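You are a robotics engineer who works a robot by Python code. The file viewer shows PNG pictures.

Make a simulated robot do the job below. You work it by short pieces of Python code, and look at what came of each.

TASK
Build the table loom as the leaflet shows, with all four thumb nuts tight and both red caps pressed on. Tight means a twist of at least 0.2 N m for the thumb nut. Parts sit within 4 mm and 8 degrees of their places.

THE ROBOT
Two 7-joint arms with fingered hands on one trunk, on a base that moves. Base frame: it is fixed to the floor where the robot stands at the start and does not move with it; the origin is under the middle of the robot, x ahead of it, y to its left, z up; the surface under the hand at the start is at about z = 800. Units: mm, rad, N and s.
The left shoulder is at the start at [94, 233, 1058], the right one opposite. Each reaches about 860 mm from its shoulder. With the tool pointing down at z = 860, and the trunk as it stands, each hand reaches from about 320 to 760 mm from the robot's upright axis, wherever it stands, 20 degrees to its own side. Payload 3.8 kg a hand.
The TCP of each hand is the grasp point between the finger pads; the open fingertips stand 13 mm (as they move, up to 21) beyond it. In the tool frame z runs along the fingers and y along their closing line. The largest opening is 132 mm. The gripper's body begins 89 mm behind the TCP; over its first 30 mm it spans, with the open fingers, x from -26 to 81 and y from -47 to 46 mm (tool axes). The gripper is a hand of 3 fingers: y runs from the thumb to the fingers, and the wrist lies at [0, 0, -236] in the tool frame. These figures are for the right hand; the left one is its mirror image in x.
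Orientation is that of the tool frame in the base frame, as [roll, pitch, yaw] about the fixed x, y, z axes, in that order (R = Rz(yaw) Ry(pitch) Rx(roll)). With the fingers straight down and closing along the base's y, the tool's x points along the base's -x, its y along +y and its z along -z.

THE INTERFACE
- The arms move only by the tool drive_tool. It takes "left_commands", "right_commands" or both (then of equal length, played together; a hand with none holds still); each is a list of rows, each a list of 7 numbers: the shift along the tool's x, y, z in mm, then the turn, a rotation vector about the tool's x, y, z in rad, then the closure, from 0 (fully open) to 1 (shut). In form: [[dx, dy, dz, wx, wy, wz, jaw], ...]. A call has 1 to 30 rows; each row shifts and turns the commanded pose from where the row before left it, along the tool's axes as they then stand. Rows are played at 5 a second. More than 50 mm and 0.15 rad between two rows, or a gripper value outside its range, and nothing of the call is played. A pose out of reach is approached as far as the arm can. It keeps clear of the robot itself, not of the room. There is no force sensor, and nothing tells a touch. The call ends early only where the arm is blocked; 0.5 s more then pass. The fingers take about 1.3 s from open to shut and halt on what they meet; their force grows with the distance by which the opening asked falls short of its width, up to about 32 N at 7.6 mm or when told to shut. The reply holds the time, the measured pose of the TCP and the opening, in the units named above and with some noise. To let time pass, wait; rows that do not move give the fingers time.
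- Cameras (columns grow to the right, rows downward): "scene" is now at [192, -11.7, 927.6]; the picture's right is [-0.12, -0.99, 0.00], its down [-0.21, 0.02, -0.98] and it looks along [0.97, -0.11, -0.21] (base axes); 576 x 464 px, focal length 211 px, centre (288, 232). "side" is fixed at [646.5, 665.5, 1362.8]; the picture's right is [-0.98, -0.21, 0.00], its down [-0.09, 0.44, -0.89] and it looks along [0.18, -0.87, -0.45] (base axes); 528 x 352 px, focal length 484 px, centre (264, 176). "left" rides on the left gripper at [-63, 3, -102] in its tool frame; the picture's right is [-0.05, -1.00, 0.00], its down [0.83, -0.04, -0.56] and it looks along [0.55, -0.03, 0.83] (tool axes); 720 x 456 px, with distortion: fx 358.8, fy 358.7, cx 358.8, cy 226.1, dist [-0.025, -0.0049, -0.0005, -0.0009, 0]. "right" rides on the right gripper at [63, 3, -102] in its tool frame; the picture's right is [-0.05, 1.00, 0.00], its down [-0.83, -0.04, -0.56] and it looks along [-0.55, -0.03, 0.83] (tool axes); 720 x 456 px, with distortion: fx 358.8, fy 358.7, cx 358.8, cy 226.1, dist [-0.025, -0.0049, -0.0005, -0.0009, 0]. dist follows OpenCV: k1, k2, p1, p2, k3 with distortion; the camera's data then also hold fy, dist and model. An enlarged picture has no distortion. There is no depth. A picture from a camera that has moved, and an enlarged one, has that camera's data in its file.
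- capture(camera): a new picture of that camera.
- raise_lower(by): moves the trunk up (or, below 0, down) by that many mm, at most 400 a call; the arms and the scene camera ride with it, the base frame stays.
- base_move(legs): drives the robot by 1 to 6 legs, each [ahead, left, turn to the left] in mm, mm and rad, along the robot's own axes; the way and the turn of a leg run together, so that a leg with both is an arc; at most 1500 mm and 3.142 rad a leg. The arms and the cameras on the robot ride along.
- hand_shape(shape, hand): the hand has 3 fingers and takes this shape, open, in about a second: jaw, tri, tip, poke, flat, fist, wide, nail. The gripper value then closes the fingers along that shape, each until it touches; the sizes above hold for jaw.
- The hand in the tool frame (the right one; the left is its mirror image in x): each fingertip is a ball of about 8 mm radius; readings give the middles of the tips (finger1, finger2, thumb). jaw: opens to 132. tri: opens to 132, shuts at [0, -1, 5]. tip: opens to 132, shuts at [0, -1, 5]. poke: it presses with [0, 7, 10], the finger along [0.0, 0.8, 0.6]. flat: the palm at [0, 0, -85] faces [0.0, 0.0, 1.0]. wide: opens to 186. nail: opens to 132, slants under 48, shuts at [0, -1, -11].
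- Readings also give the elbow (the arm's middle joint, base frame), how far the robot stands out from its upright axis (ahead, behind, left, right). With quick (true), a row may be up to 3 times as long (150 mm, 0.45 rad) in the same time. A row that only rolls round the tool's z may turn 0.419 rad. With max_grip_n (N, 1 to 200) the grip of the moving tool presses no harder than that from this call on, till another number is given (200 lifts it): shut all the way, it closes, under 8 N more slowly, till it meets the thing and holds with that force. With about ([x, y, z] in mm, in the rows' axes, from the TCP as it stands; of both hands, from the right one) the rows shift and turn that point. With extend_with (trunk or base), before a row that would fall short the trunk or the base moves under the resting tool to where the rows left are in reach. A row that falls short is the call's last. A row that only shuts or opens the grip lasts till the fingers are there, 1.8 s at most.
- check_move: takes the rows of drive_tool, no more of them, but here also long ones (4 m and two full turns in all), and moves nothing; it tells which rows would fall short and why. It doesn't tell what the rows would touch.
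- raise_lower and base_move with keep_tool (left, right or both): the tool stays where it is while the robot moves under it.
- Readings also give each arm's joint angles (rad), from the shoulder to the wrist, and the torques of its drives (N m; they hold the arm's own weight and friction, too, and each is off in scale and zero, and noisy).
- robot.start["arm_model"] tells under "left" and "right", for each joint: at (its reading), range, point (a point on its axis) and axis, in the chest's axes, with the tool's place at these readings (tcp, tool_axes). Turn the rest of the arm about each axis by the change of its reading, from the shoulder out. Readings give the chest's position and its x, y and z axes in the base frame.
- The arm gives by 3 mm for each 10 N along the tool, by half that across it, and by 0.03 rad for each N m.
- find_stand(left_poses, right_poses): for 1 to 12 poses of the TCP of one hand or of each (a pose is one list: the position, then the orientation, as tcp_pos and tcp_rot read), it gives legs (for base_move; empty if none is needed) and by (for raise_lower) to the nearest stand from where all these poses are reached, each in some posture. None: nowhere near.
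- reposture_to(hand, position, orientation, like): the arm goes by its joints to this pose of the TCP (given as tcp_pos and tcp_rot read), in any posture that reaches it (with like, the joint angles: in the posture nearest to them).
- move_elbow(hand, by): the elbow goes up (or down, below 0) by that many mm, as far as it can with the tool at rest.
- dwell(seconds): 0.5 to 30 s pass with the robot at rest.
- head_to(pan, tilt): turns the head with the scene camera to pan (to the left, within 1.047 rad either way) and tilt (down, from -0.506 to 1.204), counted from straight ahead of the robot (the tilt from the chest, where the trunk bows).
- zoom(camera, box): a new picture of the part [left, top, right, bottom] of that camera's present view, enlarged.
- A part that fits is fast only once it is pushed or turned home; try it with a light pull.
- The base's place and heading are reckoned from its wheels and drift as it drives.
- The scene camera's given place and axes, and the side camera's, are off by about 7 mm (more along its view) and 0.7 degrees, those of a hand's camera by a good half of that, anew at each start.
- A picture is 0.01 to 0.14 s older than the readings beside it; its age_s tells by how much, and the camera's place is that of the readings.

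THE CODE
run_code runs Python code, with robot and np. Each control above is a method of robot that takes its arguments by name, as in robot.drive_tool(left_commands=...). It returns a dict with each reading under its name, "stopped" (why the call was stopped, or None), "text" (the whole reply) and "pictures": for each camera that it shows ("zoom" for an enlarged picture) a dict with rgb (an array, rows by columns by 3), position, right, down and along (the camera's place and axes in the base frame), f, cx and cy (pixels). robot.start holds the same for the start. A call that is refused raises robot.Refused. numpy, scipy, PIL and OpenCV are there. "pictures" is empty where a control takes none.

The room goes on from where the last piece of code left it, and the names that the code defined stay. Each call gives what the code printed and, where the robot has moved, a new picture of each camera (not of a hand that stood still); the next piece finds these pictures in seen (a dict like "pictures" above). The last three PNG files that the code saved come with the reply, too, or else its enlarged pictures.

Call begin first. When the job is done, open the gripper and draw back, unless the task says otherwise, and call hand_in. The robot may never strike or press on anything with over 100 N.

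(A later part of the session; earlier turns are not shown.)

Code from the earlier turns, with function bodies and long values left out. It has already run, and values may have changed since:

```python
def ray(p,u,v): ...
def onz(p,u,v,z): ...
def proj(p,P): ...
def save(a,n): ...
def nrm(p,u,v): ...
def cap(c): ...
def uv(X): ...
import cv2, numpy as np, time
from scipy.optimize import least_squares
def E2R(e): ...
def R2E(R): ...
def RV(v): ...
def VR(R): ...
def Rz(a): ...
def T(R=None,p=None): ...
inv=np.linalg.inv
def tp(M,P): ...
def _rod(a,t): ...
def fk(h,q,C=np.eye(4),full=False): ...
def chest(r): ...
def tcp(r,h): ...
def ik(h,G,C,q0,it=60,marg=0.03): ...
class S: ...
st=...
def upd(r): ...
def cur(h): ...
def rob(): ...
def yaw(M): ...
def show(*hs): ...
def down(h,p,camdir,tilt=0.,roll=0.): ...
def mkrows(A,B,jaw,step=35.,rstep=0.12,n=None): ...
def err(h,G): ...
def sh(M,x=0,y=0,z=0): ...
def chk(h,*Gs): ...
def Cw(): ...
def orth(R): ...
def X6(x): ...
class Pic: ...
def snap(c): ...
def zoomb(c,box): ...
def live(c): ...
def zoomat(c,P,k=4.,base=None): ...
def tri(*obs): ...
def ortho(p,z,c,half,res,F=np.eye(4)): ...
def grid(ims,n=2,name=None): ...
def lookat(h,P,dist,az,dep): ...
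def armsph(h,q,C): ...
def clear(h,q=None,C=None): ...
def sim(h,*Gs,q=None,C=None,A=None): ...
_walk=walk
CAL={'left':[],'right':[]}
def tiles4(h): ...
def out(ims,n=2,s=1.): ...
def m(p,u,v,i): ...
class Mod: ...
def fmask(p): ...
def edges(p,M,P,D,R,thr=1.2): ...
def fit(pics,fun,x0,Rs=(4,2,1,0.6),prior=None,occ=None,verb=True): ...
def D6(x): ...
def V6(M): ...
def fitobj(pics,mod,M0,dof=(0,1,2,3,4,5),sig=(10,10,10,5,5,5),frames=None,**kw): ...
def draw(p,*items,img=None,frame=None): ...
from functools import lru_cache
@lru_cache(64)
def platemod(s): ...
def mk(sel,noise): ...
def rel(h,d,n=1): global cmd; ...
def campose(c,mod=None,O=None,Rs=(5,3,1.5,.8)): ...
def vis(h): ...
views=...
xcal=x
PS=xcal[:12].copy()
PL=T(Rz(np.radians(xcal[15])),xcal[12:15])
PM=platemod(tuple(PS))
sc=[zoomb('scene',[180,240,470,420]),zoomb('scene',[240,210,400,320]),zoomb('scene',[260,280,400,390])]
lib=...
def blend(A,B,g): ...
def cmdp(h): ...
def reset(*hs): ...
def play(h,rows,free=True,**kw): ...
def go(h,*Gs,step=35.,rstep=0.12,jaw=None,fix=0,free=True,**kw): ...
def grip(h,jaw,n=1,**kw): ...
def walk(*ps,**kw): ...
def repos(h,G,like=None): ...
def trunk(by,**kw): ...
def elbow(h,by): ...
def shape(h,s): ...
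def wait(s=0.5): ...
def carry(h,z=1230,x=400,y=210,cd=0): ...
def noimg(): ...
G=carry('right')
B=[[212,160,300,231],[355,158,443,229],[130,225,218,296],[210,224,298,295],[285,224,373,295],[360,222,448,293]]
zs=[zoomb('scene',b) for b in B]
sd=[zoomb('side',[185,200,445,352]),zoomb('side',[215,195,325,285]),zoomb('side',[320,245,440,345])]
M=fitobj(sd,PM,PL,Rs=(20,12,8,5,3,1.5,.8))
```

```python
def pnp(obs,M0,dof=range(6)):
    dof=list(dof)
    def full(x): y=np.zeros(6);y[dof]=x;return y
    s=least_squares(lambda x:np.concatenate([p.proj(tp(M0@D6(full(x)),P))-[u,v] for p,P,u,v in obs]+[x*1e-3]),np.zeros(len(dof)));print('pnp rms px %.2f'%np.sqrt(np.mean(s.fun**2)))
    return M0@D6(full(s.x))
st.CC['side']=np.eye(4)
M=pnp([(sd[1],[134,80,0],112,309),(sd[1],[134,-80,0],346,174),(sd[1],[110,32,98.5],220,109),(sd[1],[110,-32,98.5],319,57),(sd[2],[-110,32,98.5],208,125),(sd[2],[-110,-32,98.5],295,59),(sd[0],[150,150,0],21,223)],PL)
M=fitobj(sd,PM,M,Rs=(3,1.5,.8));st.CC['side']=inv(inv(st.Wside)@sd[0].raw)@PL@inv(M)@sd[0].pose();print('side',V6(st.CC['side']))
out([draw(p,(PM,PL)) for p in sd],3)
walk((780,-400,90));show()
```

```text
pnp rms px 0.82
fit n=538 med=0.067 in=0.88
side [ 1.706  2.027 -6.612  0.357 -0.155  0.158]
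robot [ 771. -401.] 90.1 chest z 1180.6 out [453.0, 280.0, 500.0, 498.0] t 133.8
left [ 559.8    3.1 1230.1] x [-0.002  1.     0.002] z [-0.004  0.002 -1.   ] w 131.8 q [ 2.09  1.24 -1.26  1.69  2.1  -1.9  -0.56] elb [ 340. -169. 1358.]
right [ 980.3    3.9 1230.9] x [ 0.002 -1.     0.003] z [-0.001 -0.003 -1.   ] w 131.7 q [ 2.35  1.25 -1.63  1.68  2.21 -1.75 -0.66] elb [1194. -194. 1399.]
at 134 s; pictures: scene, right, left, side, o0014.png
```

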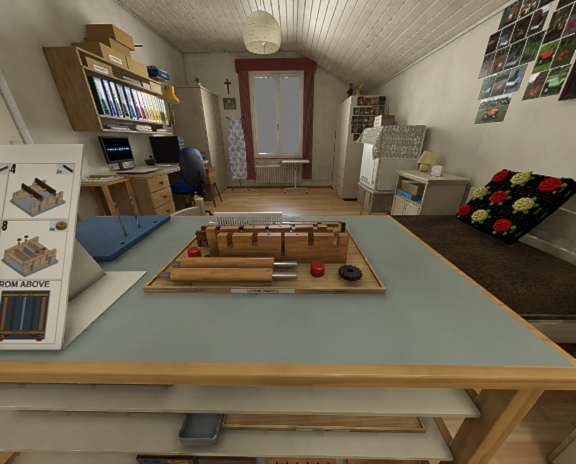

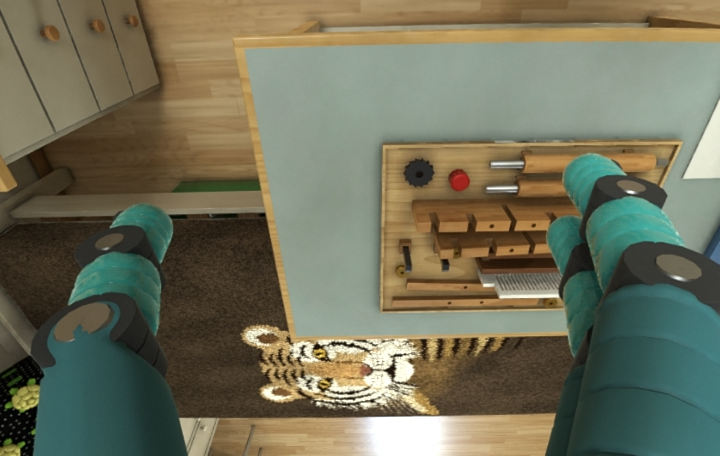

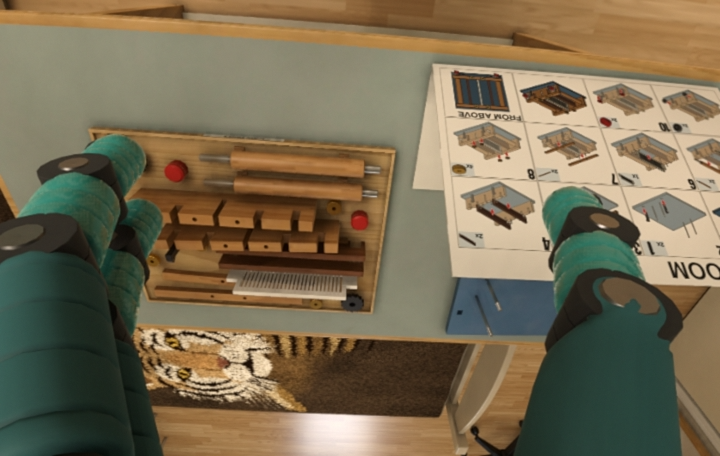

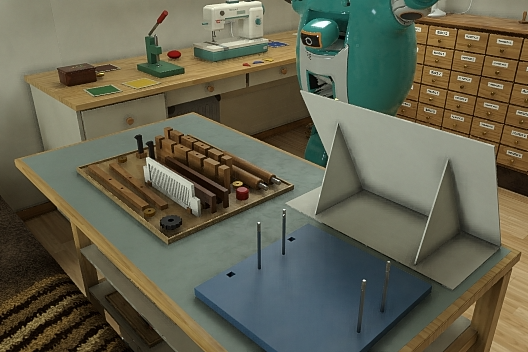

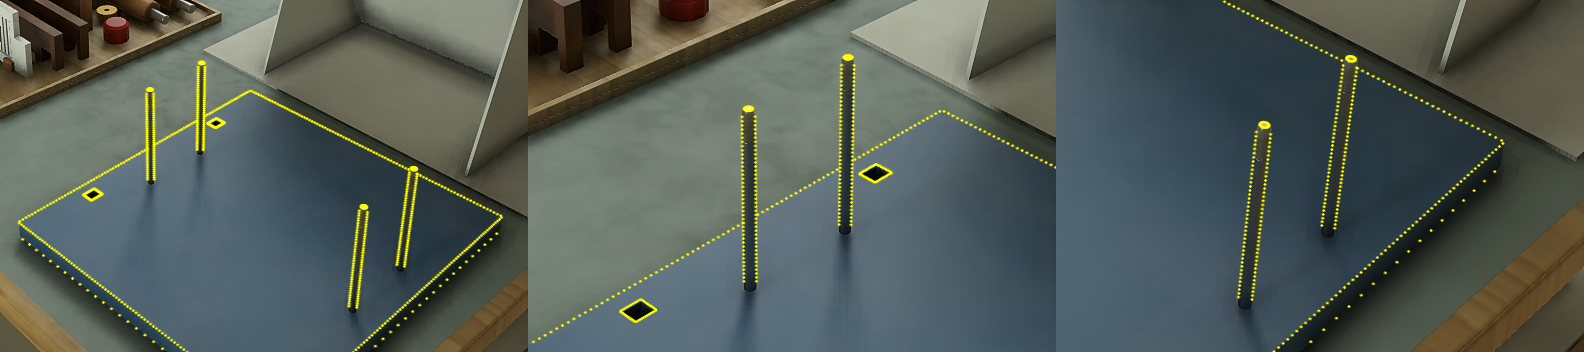

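```python
for h,s in (('left',1),('right',-1)):
    Gs=[carry(h,1150,250,520,s*45),carry(h,1100,-30,640,s*90)];print(sim(h,*Gs));go(h,*Gs)
show();print(st.r['trunk travel left (down, up)'])
a=snap('side')
for d in (-65,-65):
    trunk(d);print(st.r['stands out'],st.r['chest position'],Cw()[:3,3]-rob()[:3,3],st.r['chest axes'][0],tp(inv(rob()),fk('left',st.r['left_joint angles'],Cw(),True)[1][1]),tp(inv(rob()),snap('scene').pose()[:3,3]))
b=snap('side');trunk(130);out([a,b])
for h,s in (('left',1),('right',-1)):
    go(h,carry(h,1150,250,520,s*45),carry(h))
show()
```

```text
[(np.float64(0.1), 217, array([ 1.89,  2.2 , -1.4 ,  1.91,  1.95, -1.88, -0.62])), (np.float64(131.4), 297, array([ 1.71,  2.54, -1.57,  1.34,  1.79, -1.98, -0.83]))]
[(np.float64(0.1), 552, array([ 2.26,  2.19, -1.67,  1.93,  1.88, -1.98, -0.57])), (np.float64(134.8), 696, array([ 1.7 ,  2.54, -1.57,  1.35,  1.8 , -1.98, -0.82]))]
robot [ 771. -401.] 90.1 chest z 1180.5 out [280.0, 280.0, 622.0, 616.0] t 141.1
left [ 195.  -274.6 1129.3] x [-0.906  0.423  0.   ] z [ 0.     0.001 -1.   ] w 131.8 q [ 2.02  2.56 -1.48  1.97  1.83 -2.   -0.58] elb [ 263. -536. 1232.]
right [1341.8 -269.1 1127.2] x [-0.897 -0.443 -0.005] z [ 0.002  0.006 -1.   ] w 131.7 q [ 2.01  2.56 -1.48  2.    1.84 -1.99 -0.57] elb [1282. -532. 1233.]
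[-477.0, 4.0]
[280.0, 280.0, 623.0, 615.0] [717.1, -968.2, 1113.2] [   1.911   30.605 1113.2  ] [0.5485, 0.7458, -0.3781] [  76.766  232.304 1124.612] [212.647  -1.953 978.67 ]
[294.0, 280.0, 623.0, 615.0] [728.4, -953.3, 1047.0] [   2.164   49.304 1047.   ] [0.5173, 0.7033, -0.4877] [  96.514  232.003 1052.79 ] [203.625  -2.005 906.067]
robot [ 771. -401.] 90.1 chest z 1180.4 out [449.0, 280.0, 500.0, 498.0] t 153.1
left [ 559.    -0.9 1231.5] x [-0.002  1.    -0.005] z [-0.003 -0.005 -1.   ] w 131.8 q [ 2.05  1.23 -1.2   1.69  2.09 -1.93 -0.54] elb [ 339. -163. 1352.]
right [ 981.3    1.4 1232.4] x [-0.003 -1.    -0.001] z [ 0.004  0.001 -1.   ] w 131.7 q [ 2.07  1.23 -1.22  1.68  2.1  -1.92 -0.54] elb [1203. -164. 1353.]
at 153 s; pictures: scene, left, side, o0015.png
```

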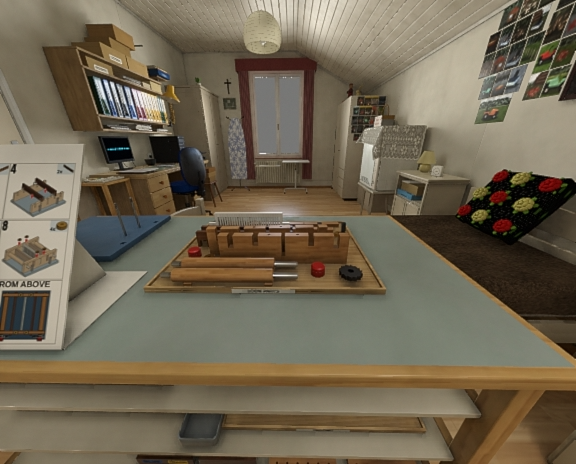

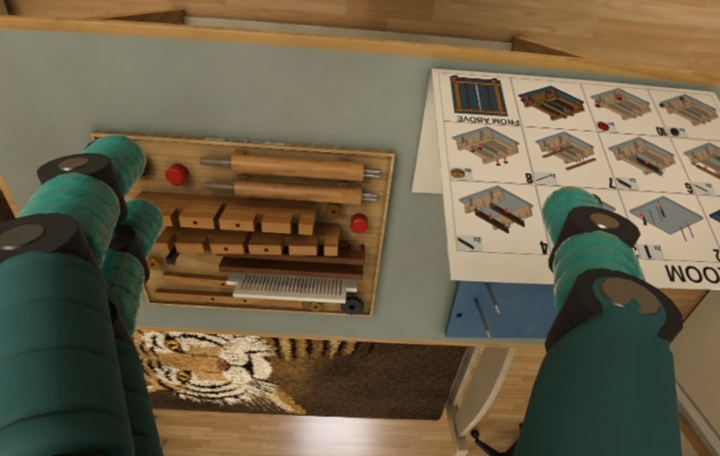

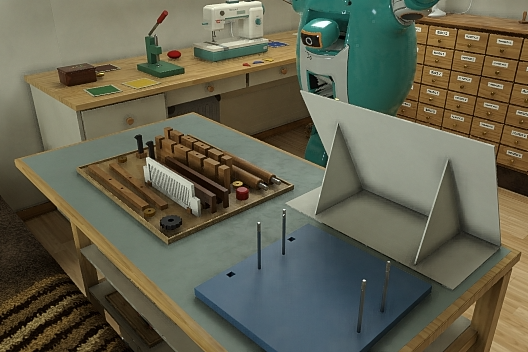

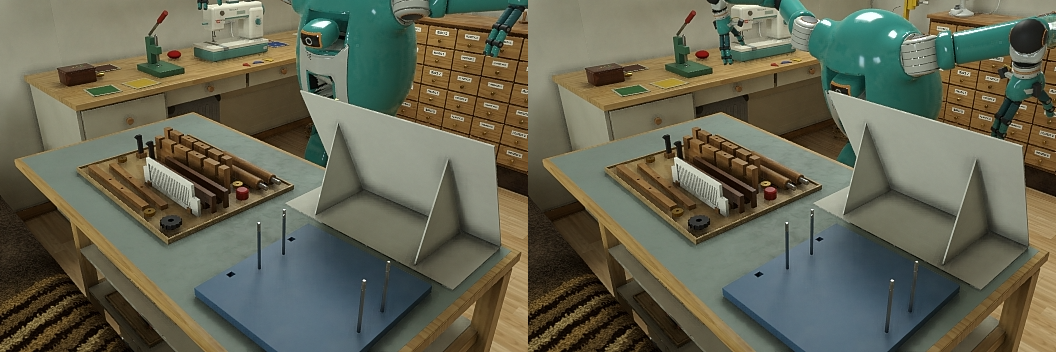

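```python
def play(h,rows,free=True,**kw):
    cmdp(h)
    for i in range(0,len(rows),30):
        r=upd(robot.drive_tool(**{h+'_commands':rows[i:i+30]},**kw))
        for w in rows[i:i+30]: st.cmd[h]=st.cmd[h]@T(RV(w[3:6]),w[:3])
        d=V6(inv(st.cmd[h])@tcp(r,h));extra=[l for l in r['text'].split('\n') if l.split(':')[0] not in robot.start]
        if extra: print('NOTE',extra)
        if r.get('stopped') or extra and any('short' in e for e in extra) or np.linalg.norm(d[:3])>(9 if free else 25) or np.linalg.norm(d[3:])>(3 if free else 8):
            print('OFF COMMAND',h,d.round(1));reset(h);return False
    if free:
        big=sum(np.linalg.norm(w[:3])+300*np.linalg.norm(w[3:6]) for w in rows)
        if big>0.5:
            st.cn[h]=min(st.cn[h]+1,2 if big>150 else 5);st.cmd[h]=blend(st.cmd[h],tcp(st.r,h),1/st.cn[h])
    return True
for i,(h,c) in enumerate(views):
    H=c[0].hand(h);K=H@D6(xcal[28+6*i:34+6*i])@inv(H)@inv(c[0].Wm())@c[0].raw@st.CC[h]
    for p in c: p.fix=K
sdf=snap('side');rr=snap('right');ll=snap('left')
def ticks(a,c,half,res,step=50):
    a=a.copy()
    for x in np.arange(np.ceil((c[0]-half[0])/step)*step,c[0]+half[0],step):
        px=int((x-c[0]+half[0])/res);cv2.line(a,(px,0),(px,8),(255,255,0),1);cv2.putText(a,'%d'%x,(px-12,20),0,0.4,(255,255,0),1)
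    for y in np.arange(np.ceil((c[1]-half[1])/step)*step,c[1]+half[1],step):
        py=int((c[1]+half[1]-y)/res);cv2.line(a,(0,py),(8,py),(255,255,0),1);cv2.putText(a,'%d'%y,(10,py+4),0,0.4,(255,255,0),1)
    return a
def top(p,z,c,half,res,F=np.eye(4),step=50): return ticks(ortho(p,z,c,half,res,F),c,half,res,step)
out([top(p,803.5,(600,300),(700,350),1.) for p in (sdf,rr)],1)
out([top(p,803.5,(600,300),(700,350),1.) for p in (CAL['right'][1][0],ll)],1)
```

```text
at 153 s; pictures: o0016.png, o0017.png
```

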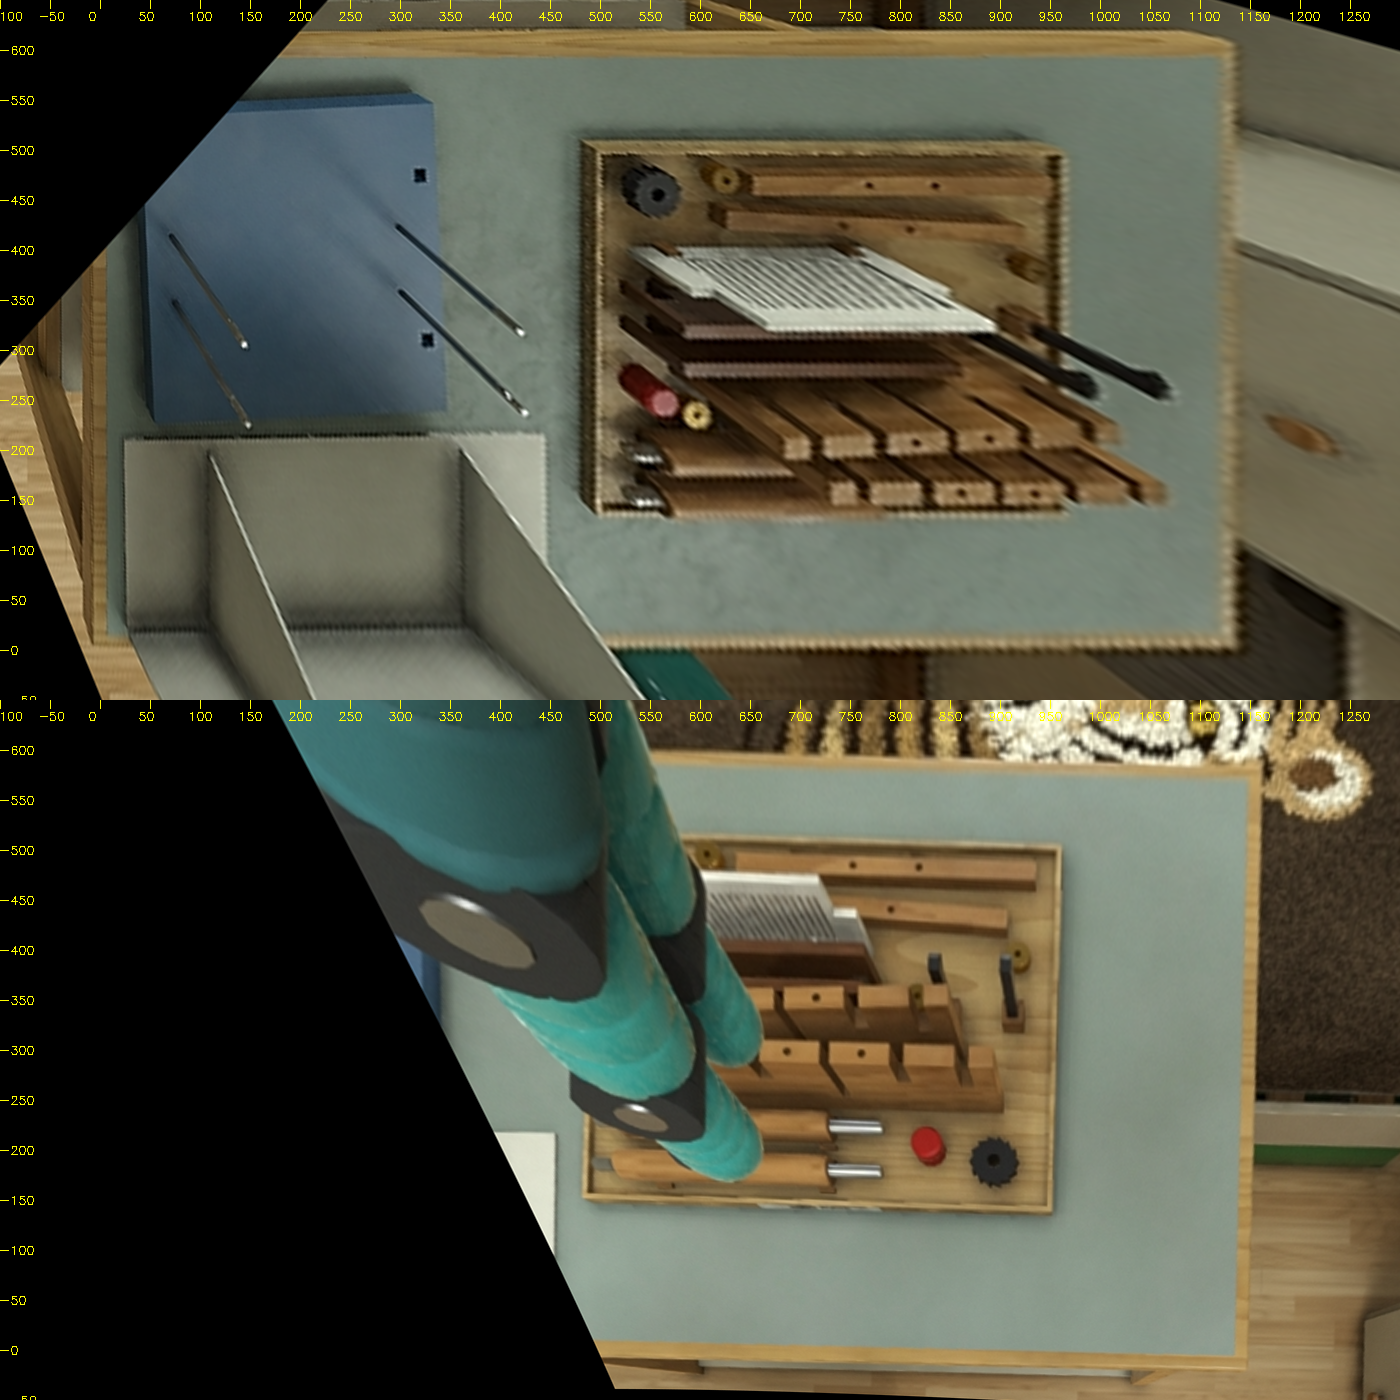

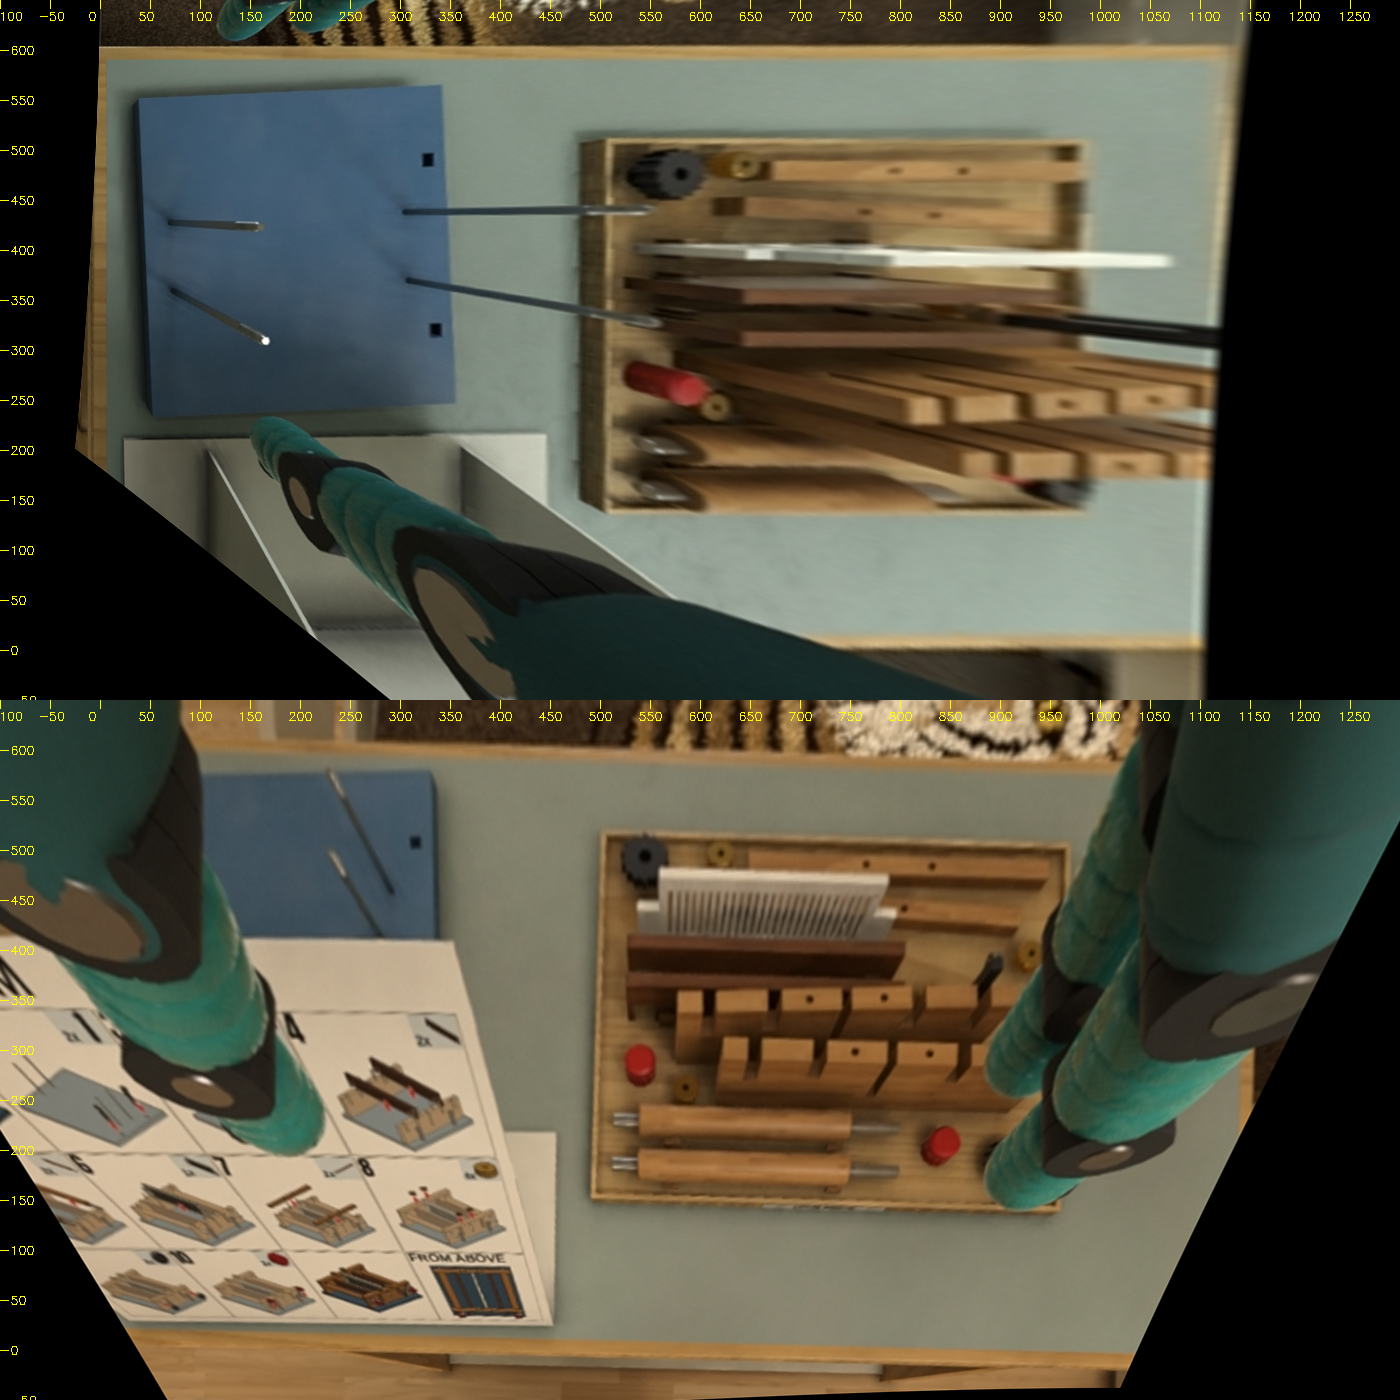

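```python
@lru_cache(64)
def landmod(s):
    u0,u1,v0,v1,a,zt,tu,tv,ta,tb,tz,tw,ty=s;m=Mod()
    R=T(Rz(np.radians(a)),[0,0,zt]);m.loop(tp(R,[[u0,v0,0],[u1,v0,0],[u1,v1,0],[u0,v1,0]]),[50,30,50,30])
    R=T(Rz(np.radians(ty)),[tu,tv,tz])
    for w in (0,tw): m.loop(tp(R,[[-ta+w,-tb+w,0],[ta-w,-tb+w,0],[ta-w,tb-w,0],[-ta+w,tb-w,0]]),[24,20,24,20])
    m.box([25,20,803],[447,190,900]).box([25,90,803],[447,190,1070]).box([520,160,803],[900,490,822])
    return m
ssc=snap('scene')
fixed=[sdf,zoomb('side',[60,100,320,270])]+[CAL[h][i][0] for h in CAL for i in (0,1,2,4)]
now=[rr,ll,ssc,zoomb('scene',[130,180,400,400]),zoomb('right',[370,120,700,330]),zoomb('left',[80,110,420,330])]
l0=np.array([6,1120,14,592,0,803.5,717,328,231,182,816,5,0.])
def fun(x):
    Dw=T(None,[700,300,0])@T(Rz(np.radians(x[15])),[x[13],x[14],0])@T(None,[-700,-300,0])
    return landmod(tuple(x[:13])),[inv(p.pose()) for p in fixed]+[inv(p.pose())@Dw for p in now]
x0=np.r_[l0,8,-3,-1.6]
x=fit(fixed+now,fun,x0,Rs=(10,6,4,3,2),prior=lambda x:(x-x0)/np.r_[10,20,10,10,1,3,10,10,10,10,4,1,1,20,20,2]);print(x,st.sd)
mod,Ms=fun(x);LM=mod;LS=x[:13]
out([draw(p,(mod,M),frame=np.eye(4)) for p,M in list(zip(fixed+now,Ms))[-6:]],3)
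```

```text
fit n=2583 med=0.263 in=0.54
[   6.938 1123.085   11.442  591.922    0.052  801.979  709.069  328.469  227.726  175.069  814.031    0.009   -0.132   19.376   -7.067   -1.504] [0.043 0.127 0.086 0.052 0.005 0.043 0.08  0.038 0.033 0.031 0.038 0.031 0.009 0.086 0.062 0.008]
at 153 s; pictures: o0018.png
```

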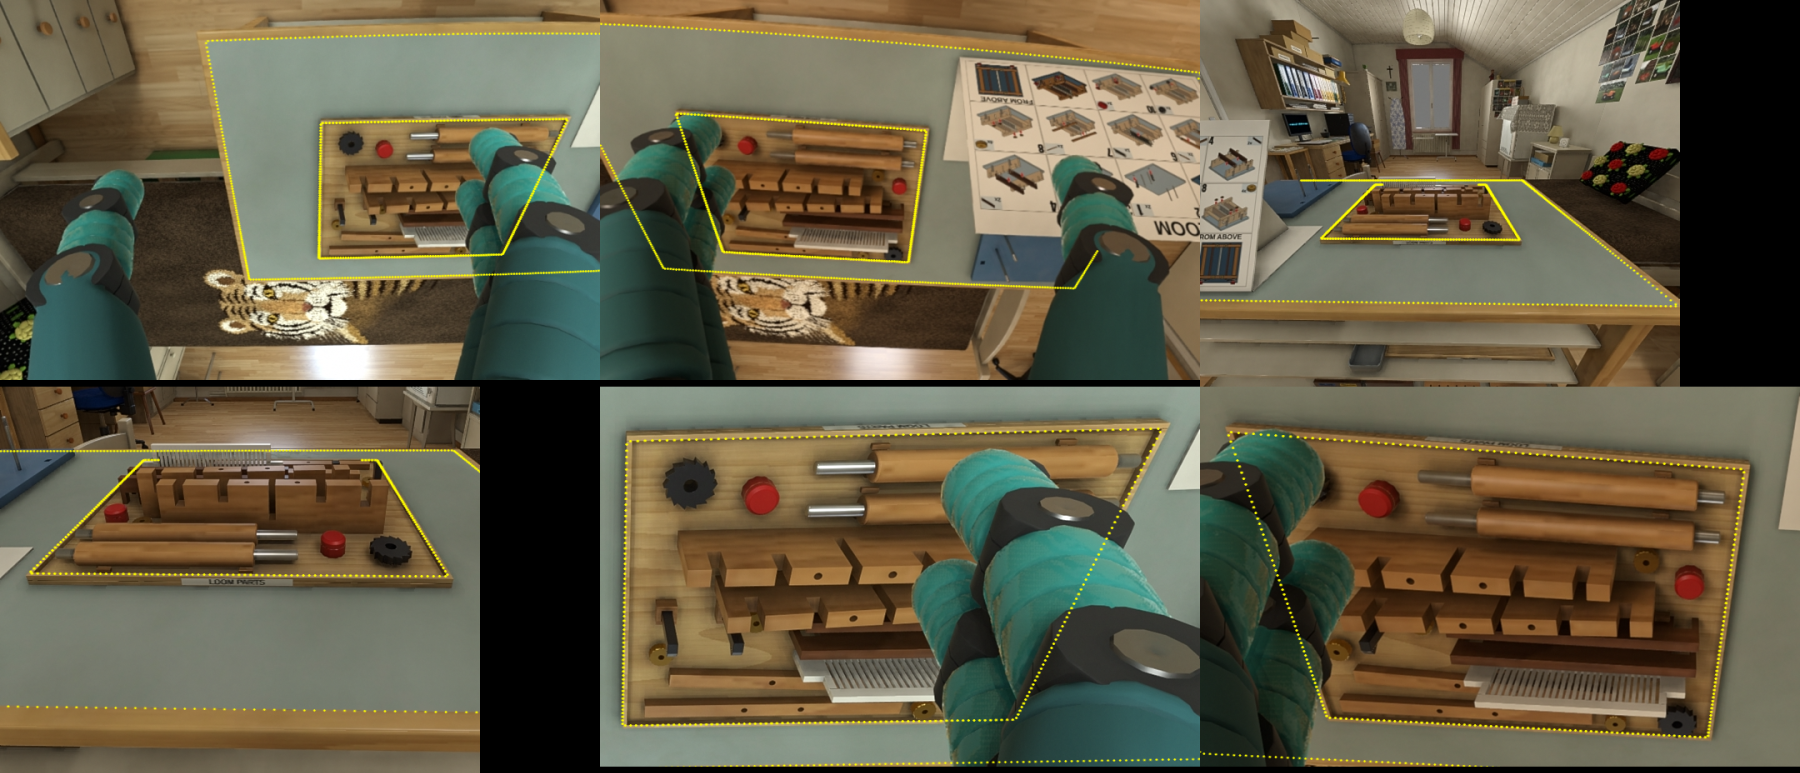

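```python
st.W=st.W@T(None,[700,300,0])@T(Rz(np.radians(x[15])),[x[13],x[14],0])@T(None,[-700,-300,0])
def reloc(cams=('scene','left','right'),Rs=(30,20,12,7,4,2),vis=False):
    pics=[snap(c) for c in cams];c=tp(rob(),[450,0,0]);Cs=[inv(p.pose()) for p in pics]
    def Dw(x): return T(None,c)@T(Rz(np.radians(x[2]/8)),[x[0],x[1],0])@T(None,-c)
    x=fit(pics,lambda x:(LM,[C@Dw(x) for C in Cs]),np.zeros(3),Rs=Rs,prior=lambda x:x/30,verb=False)
    st.W=st.W@Dw(x);print('reloc dx %.1f dy %.1f da %.2f'%(x[0],x[1],x[2]/8),'n=%d med=%.2f in=%.2f'%st.q)
    if vis or st.q[1]>0.8: out([draw(p,(LM,np.eye(4))) for p in pics],3)
show();walk((780,-305,90));reloc(Rs=(10,6,3,2));show()
h='right'
Gs=[lookat(h,[720,330,815],d,az,dep) for d,az,dep in [(420,90,80),(400,90,55),(400,170,60)]]+[lookat(h,[870,340,830],d,az,dep) for d,az,dep in [(300,170,50),(300,100,85)]]
for G,o in zip(Gs,sim(h,*Gs)): print(G[:3,3].round(0),o)
```

```text
robot [ 769. -392.] 91.6 chest z 1180.4 out [449.0, 280.0, 500.0, 498.0] t 153.1
left [ 547.4    2.1 1231.5] x [-0.028  1.    -0.005] z [-0.002 -0.005 -1.   ] w 131.8 q [ 2.05  1.23 -1.2   1.69  2.09 -1.93 -0.54] elb [ 332. -166. 1352.]
right [ 969.5   15.5 1232.4] x [ 0.023 -1.    -0.001] z [ 0.004  0.001 -1.   ] w 131.7 q [ 2.07  1.23 -1.22  1.68  2.1  -1.92 -0.54] elb [1195. -144. 1353.]
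reloc dx -0.2 dy 0.6 da 0.01 n=631 med=0.70 in=0.24
robot [ 781. -304.] 90.1 chest z 1180.5 out [447.0, 280.0, 500.0, 499.0] t 154.8
left [ 567.9   92.2 1233.6] x [0.001 1.    0.001] z [-0.002  0.001 -1.   ] w 131.8 q [ 2.05  1.23 -1.2   1.69  2.09 -1.93 -0.54] elb [ 347.  -66. 1355.]
right [ 992.4   93.3 1234.3] x [ 0.    -1.    -0.004] z [-0.004  0.004 -1.   ] w 131.7 q [ 2.07  1.23 -1.22  1.68  2.1  -1.92 -0.54] elb [1214.  -72. 1352.]
[ 711.  273. 1110.] (np.float64(125.0), 201, array([ 2.12,  0.16, -1.98,  0.41,  2.72, -1.83, -0.93]))
[ 711.  165. 1042.] (np.float64(10.2), 183, array([ 2.34,  0.34, -2.06,  1.25,  2.46, -1.15, -0.58]))
[ 861.  296. 1055.] (np.float64(0.0), 208, array([ 2.03,  0.41, -1.89,  0.64,  2.19, -1.55, -2.42]))
[987. 314. 965.] (np.float64(0.0), 417, array([ 1.83,  0.75, -1.87,  0.89,  2.19, -1.27, -2.59]))
[ 868.  319. 1009.] (np.float64(120.8), 347, array([ 1.84,  0.34, -1.6 ,  0.45,  2.09, -1.9 , -1.26]))
at 155 s; pictures: scene, right, left, side
```

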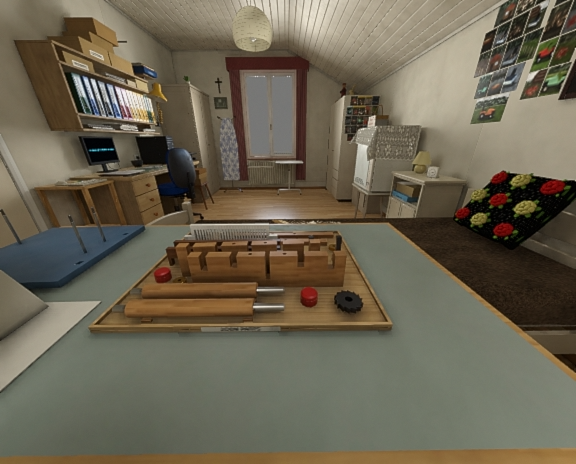

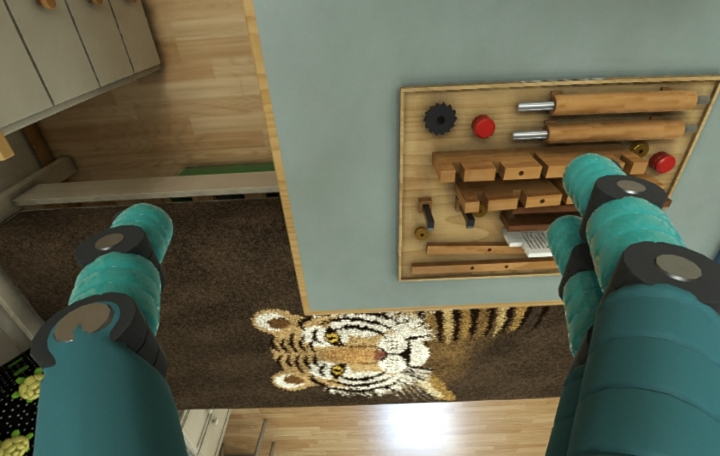

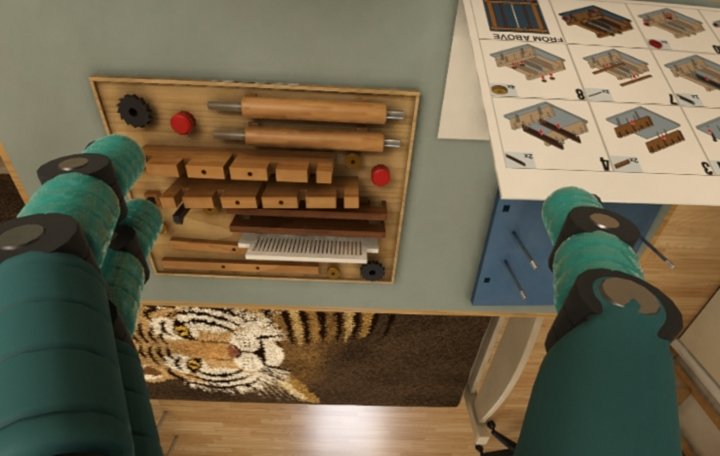

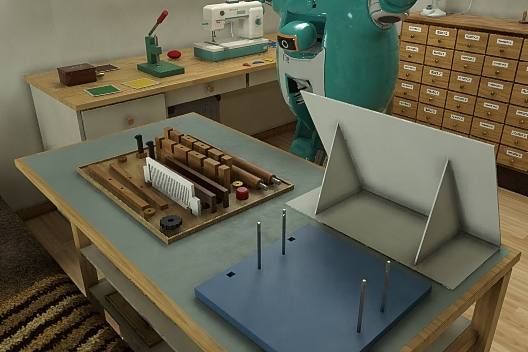

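```python
go('left',carry('left',1260,330,380));trunk(-60);show()
h='right'
Gs=[lookat(h,P,d,az,dep) for P,d,az,dep in [([720,320,815],420,90,52),([740,330,815],400,130,62),([740,330,815],390,178,55),([870,340,830],290,175,48),([870,340,830],290,100,62)]]
res=sim(h,*Gs)
for G,o in zip(Gs,res): print(G[:3,3].round(0),o)
SV=[]
def tiles(h): return [zoomb(h,b) for b in ([140,40,380,192],[340,40,580,192],[150,170,390,322],[330,170,570,322],[170,304,410,456],[310,304,550,456])]
for G,o in zip(Gs,res):
    if o[0]>1: continue
    if not go(h,G): break
    wait();SV.append([snap(h)]+tiles(h));print(round(clear(h)))
out([c[0] for c in SV],2)
```

```text
NOTE ["left joints allow a turn about the tool's z of: [1.92, -4.014]"]
robot [ 781. -304.] 90.1 chest z 1121.1 out [443.0, 280.0, 589.0, 517.0] t 157.8
left [ 402.6   50.9 1159.9] x [-0.009  0.993 -0.117] z [-0.    -0.117 -0.993] w 131.8 q [ 2.92  1.74 -2.04  1.81  2.16 -2.   -0.93] elb [ 266. -163. 1280.]
right [ 991.9   92.4 1176.1] x [-0.003 -1.    -0.01 ] z [-0.007  0.01  -1.   ] w 131.7 q [ 2.2   1.32 -1.01  1.83  2.13 -2.01 -0.38] elb [1230.  -24. 1270.]
[ 711.  131. 1048.] (np.float64(0.0), 188, array([ 2.22,  0.55, -1.24,  1.55,  1.82, -1.68, -0.05]))
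[ 821.  220. 1060.] (np.float64(0.0), 221, array([ 2.13,  0.66, -1.22,  1.24,  1.81, -1.88, -1.18]))
[ 899.  316. 1033.] (np.float64(0.1), 328, array([ 2.04,  0.72, -1.19,  0.97,  1.66, -1.79, -2.38]))
[986. 324. 953.] (np.float64(0.0), 470, array([ 1.81,  0.94, -1.15,  1.12,  1.69, -1.6 , -2.47]))
[879. 256. 978.] (np.float64(0.0), 359, array([ 1.96,  0.76, -1.24,  1.25,  1.74, -1.76, -0.81]))
NOTE ["right joints allow a turn about the tool's z of: [3.665, -2.967]"]
187
NOTE ["right joints allow a turn about the tool's z of: [4.363, -1.745]"]
299
NOTE ["right joints allow a turn about the tool's z of: [5.411, -0.524]"]
424
NOTE ["right joints allow a turn about the tool's z of: [5.585, -0.524]"]
516
NOTE ["right joints allow a turn about the tool's z of: [4.189, -2.094]"]
360
at 170 s; pictures: scene, right, left, side, o0019.png
```

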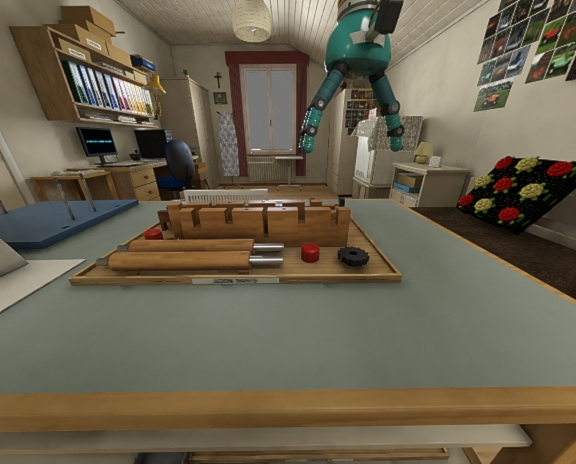

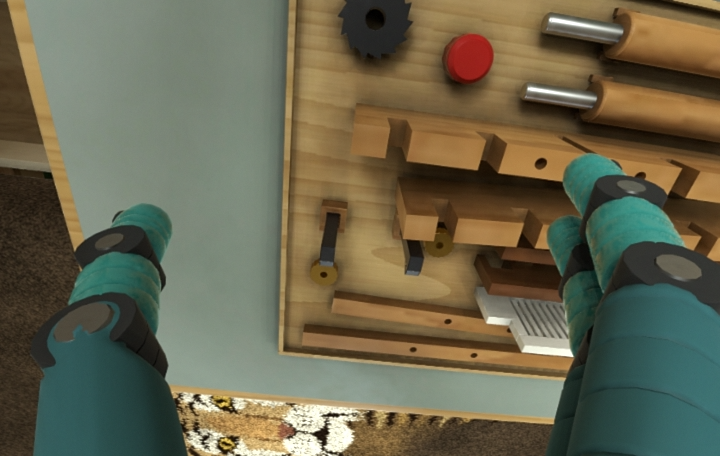

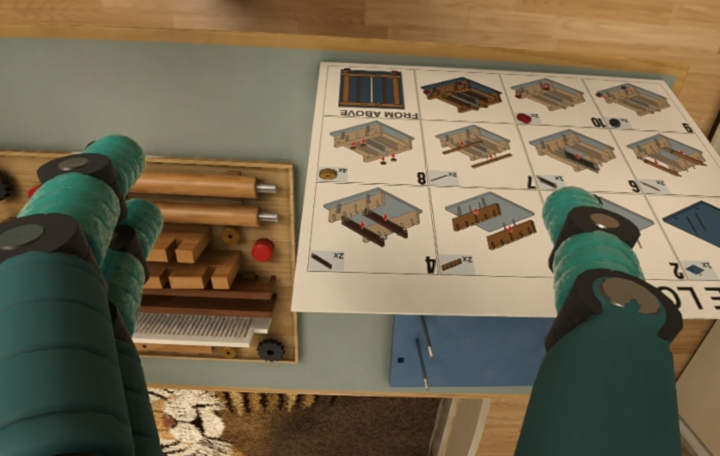

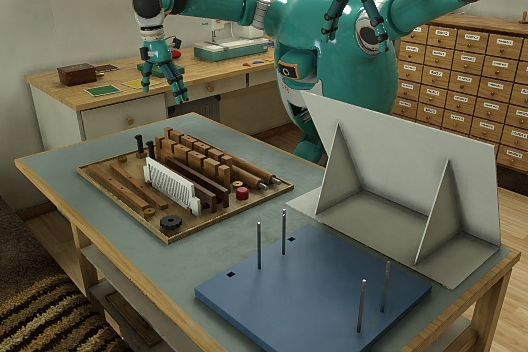

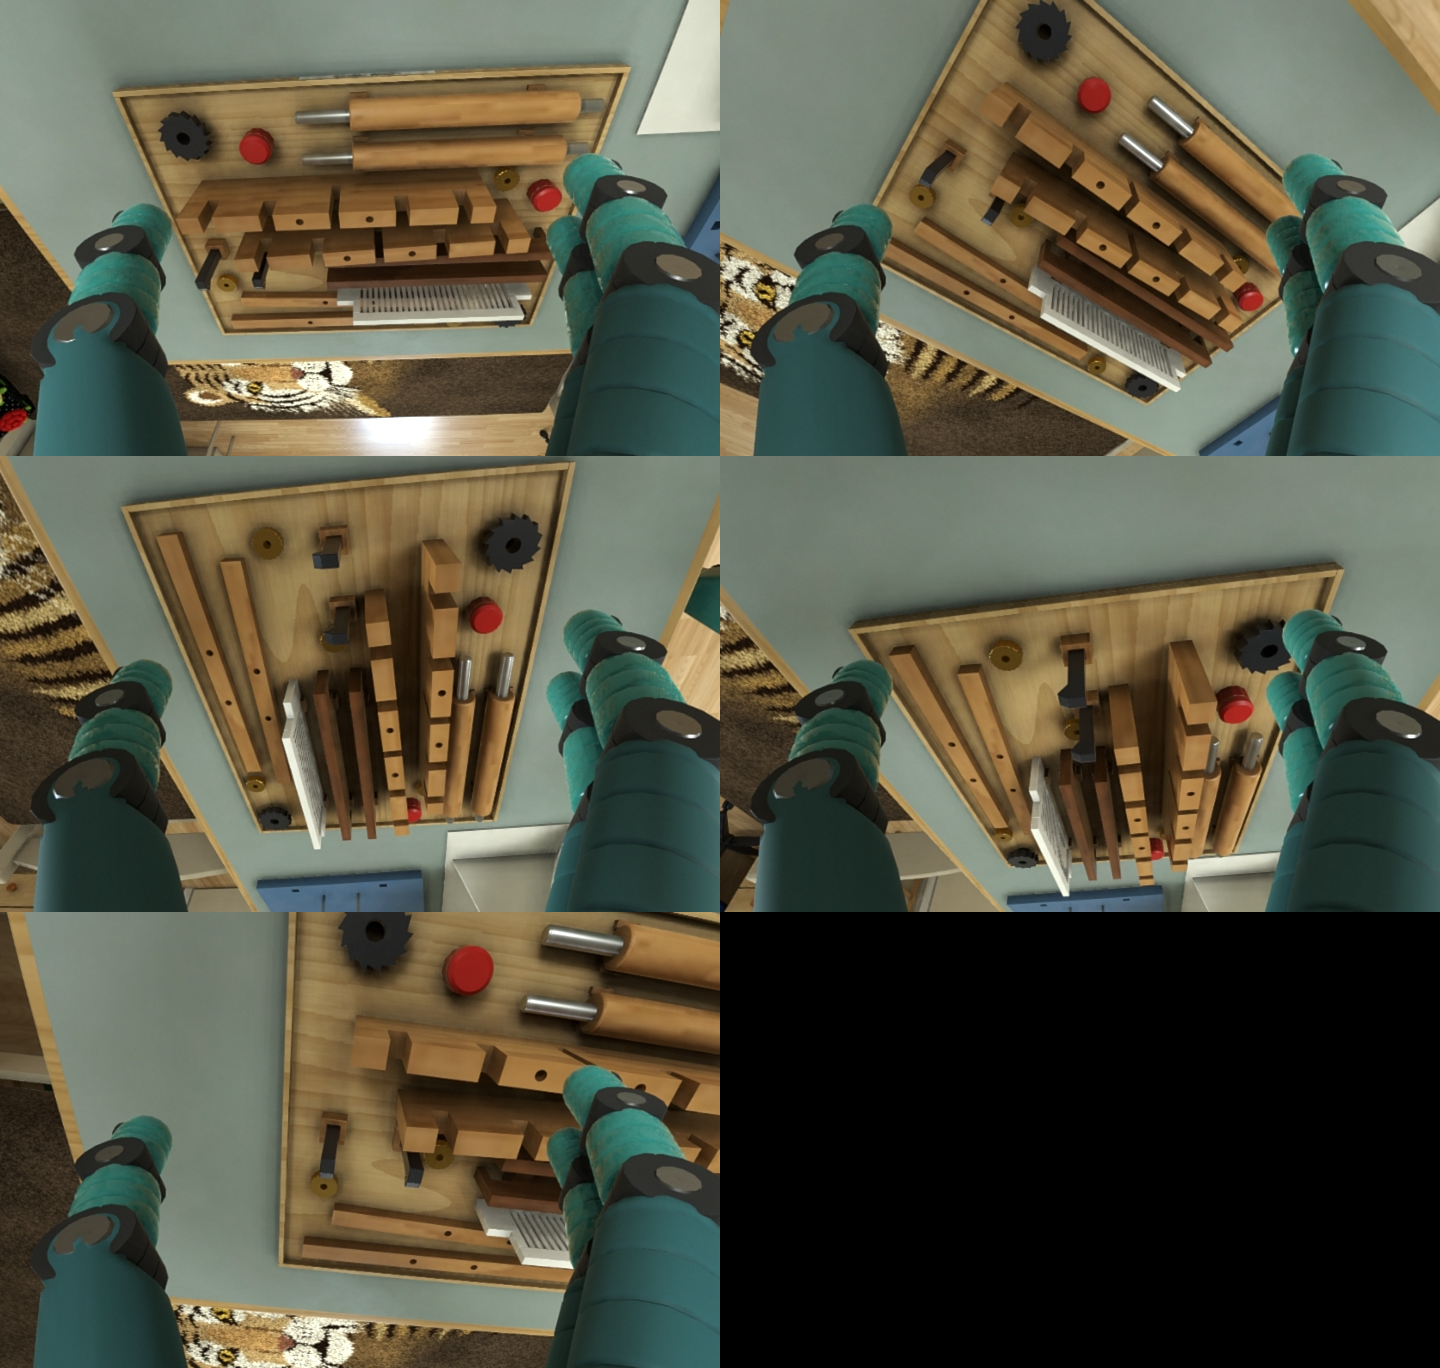

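```python
def crop(p,P,half=30,k=None,size=500):
    """virtual pinhole view of pic p centred on P, upright in the world"""
    M=p.pose();d=np.array(P,float)-M[:3,3];L=np.linalg.norm(d);z=d/L;x=np.cross(z,[0,0,1.]) if abs(z[2])<0.985 else -M[:3,0];x=x-z*(x@z);x/=np.linalg.norm(x);y=np.cross(z,x)
    f=size/2/half*L;U,V=np.meshgrid(np.arange(size)-size/2+.5,np.arange(size)-size/2+.5)
    q=p.proj(M[:3,3]+U[...,None]*x+V[...,None]*y+f*z).astype(np.float32)
    import copy
    n=copy.copy(p);n.rgb=cv2.remap(p.rgb,q[...,0],q[...,1],cv2.INTER_CUBIC);n.f=n.fy=f;n.cx=n.cy=size/2;n.dist=None;n._m=None;n.fix=T(np.array([x,y,z]).T,M[:3,3]);return n
def best(ps,P,half=30):
    b=None
    for p in ps:
        u,v=p.proj(P);H,W=p.rgb.shape[:2];L=np.linalg.norm(p.pose()[:3,3]-P);m=min(u,v,W-u,H-v)*L/p.f
        s=min(m/half,1)*1e4+p.f/10
        if b is None or s>b[0]: b=(s,p)
    return b[1]
def crops(S,P,half=30,size=500): return [crop(best(c,P,half),P,half,size=size) for c in S]
def gam(a,g=0.6): 
    a=a.rgb if isinstance(a,Pic) else a
    return (255*(a/255.)**g).astype(np.uint8)
def play(h,rows,free=True,**kw):
    cmdp(h)
    for i in range(0,len(rows),30):
        r=upd(robot.drive_tool(**{h+'_commands':rows[i:i+30]},**kw))
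        for w in rows[i:i+30]: st.cmd[h]=st.cmd[h]@T(RV(w[3:6]),w[:3])
        d=V6(inv(st.cmd[h])@tcp(r,h));extra=[l for l in r['text'].split('\n') if l.split(':')[0] not in robot.start and 'joints allow' not in l]
        if extra: print('NOTE',extra)
        if r.get('stopped') or extra and any('short' in e for e in extra) or np.linalg.norm(d[:3])>(9 if free else 25) or np.linalg.norm(d[3:])>(3 if free else 8):
            print('OFF COMMAND',h,d.round(1));reset(h);return False
    if free:
        big=sum(np.linalg.norm(w[:3])+300*np.linalg.norm(w[3:6]) for w in rows)
        if big>0.5:
            st.cn[h]=min(st.cn[h]+1,2 if big>150 else 5);st.cmd[h]=blend(st.cmd[h],tcp(st.r,h),1/st.cn[h])
    return True
print(tri((SV[3][0],1075-720,645-456),(SV[4][0],334,1123-912)),tri((SV[3][0],1073-720,703-456),(SV[4][0],328,1176-912),(SV[2][0],326,562-456)),tri((SV[3][0],1085-720,758-456),(SV[4][0],414,1184-912)))
PA=crops(SV,[892,335,850],50,600)+[crop(zoomat('side',[892,335,850],6),[892,335,850],50,size=600)]
out([gam(p) for p in PA],3)
```

```text
(array([892.82 , 337.859, 808.884]), [1.4, 1.4]) (array([893.248, 341.115, 877.501]), [1.78, 2.6, 0.88]) (array([832.979, 340.75 , 877.885]), [1.59, 1.59])
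at 170 s; pictures: o0020.png
```

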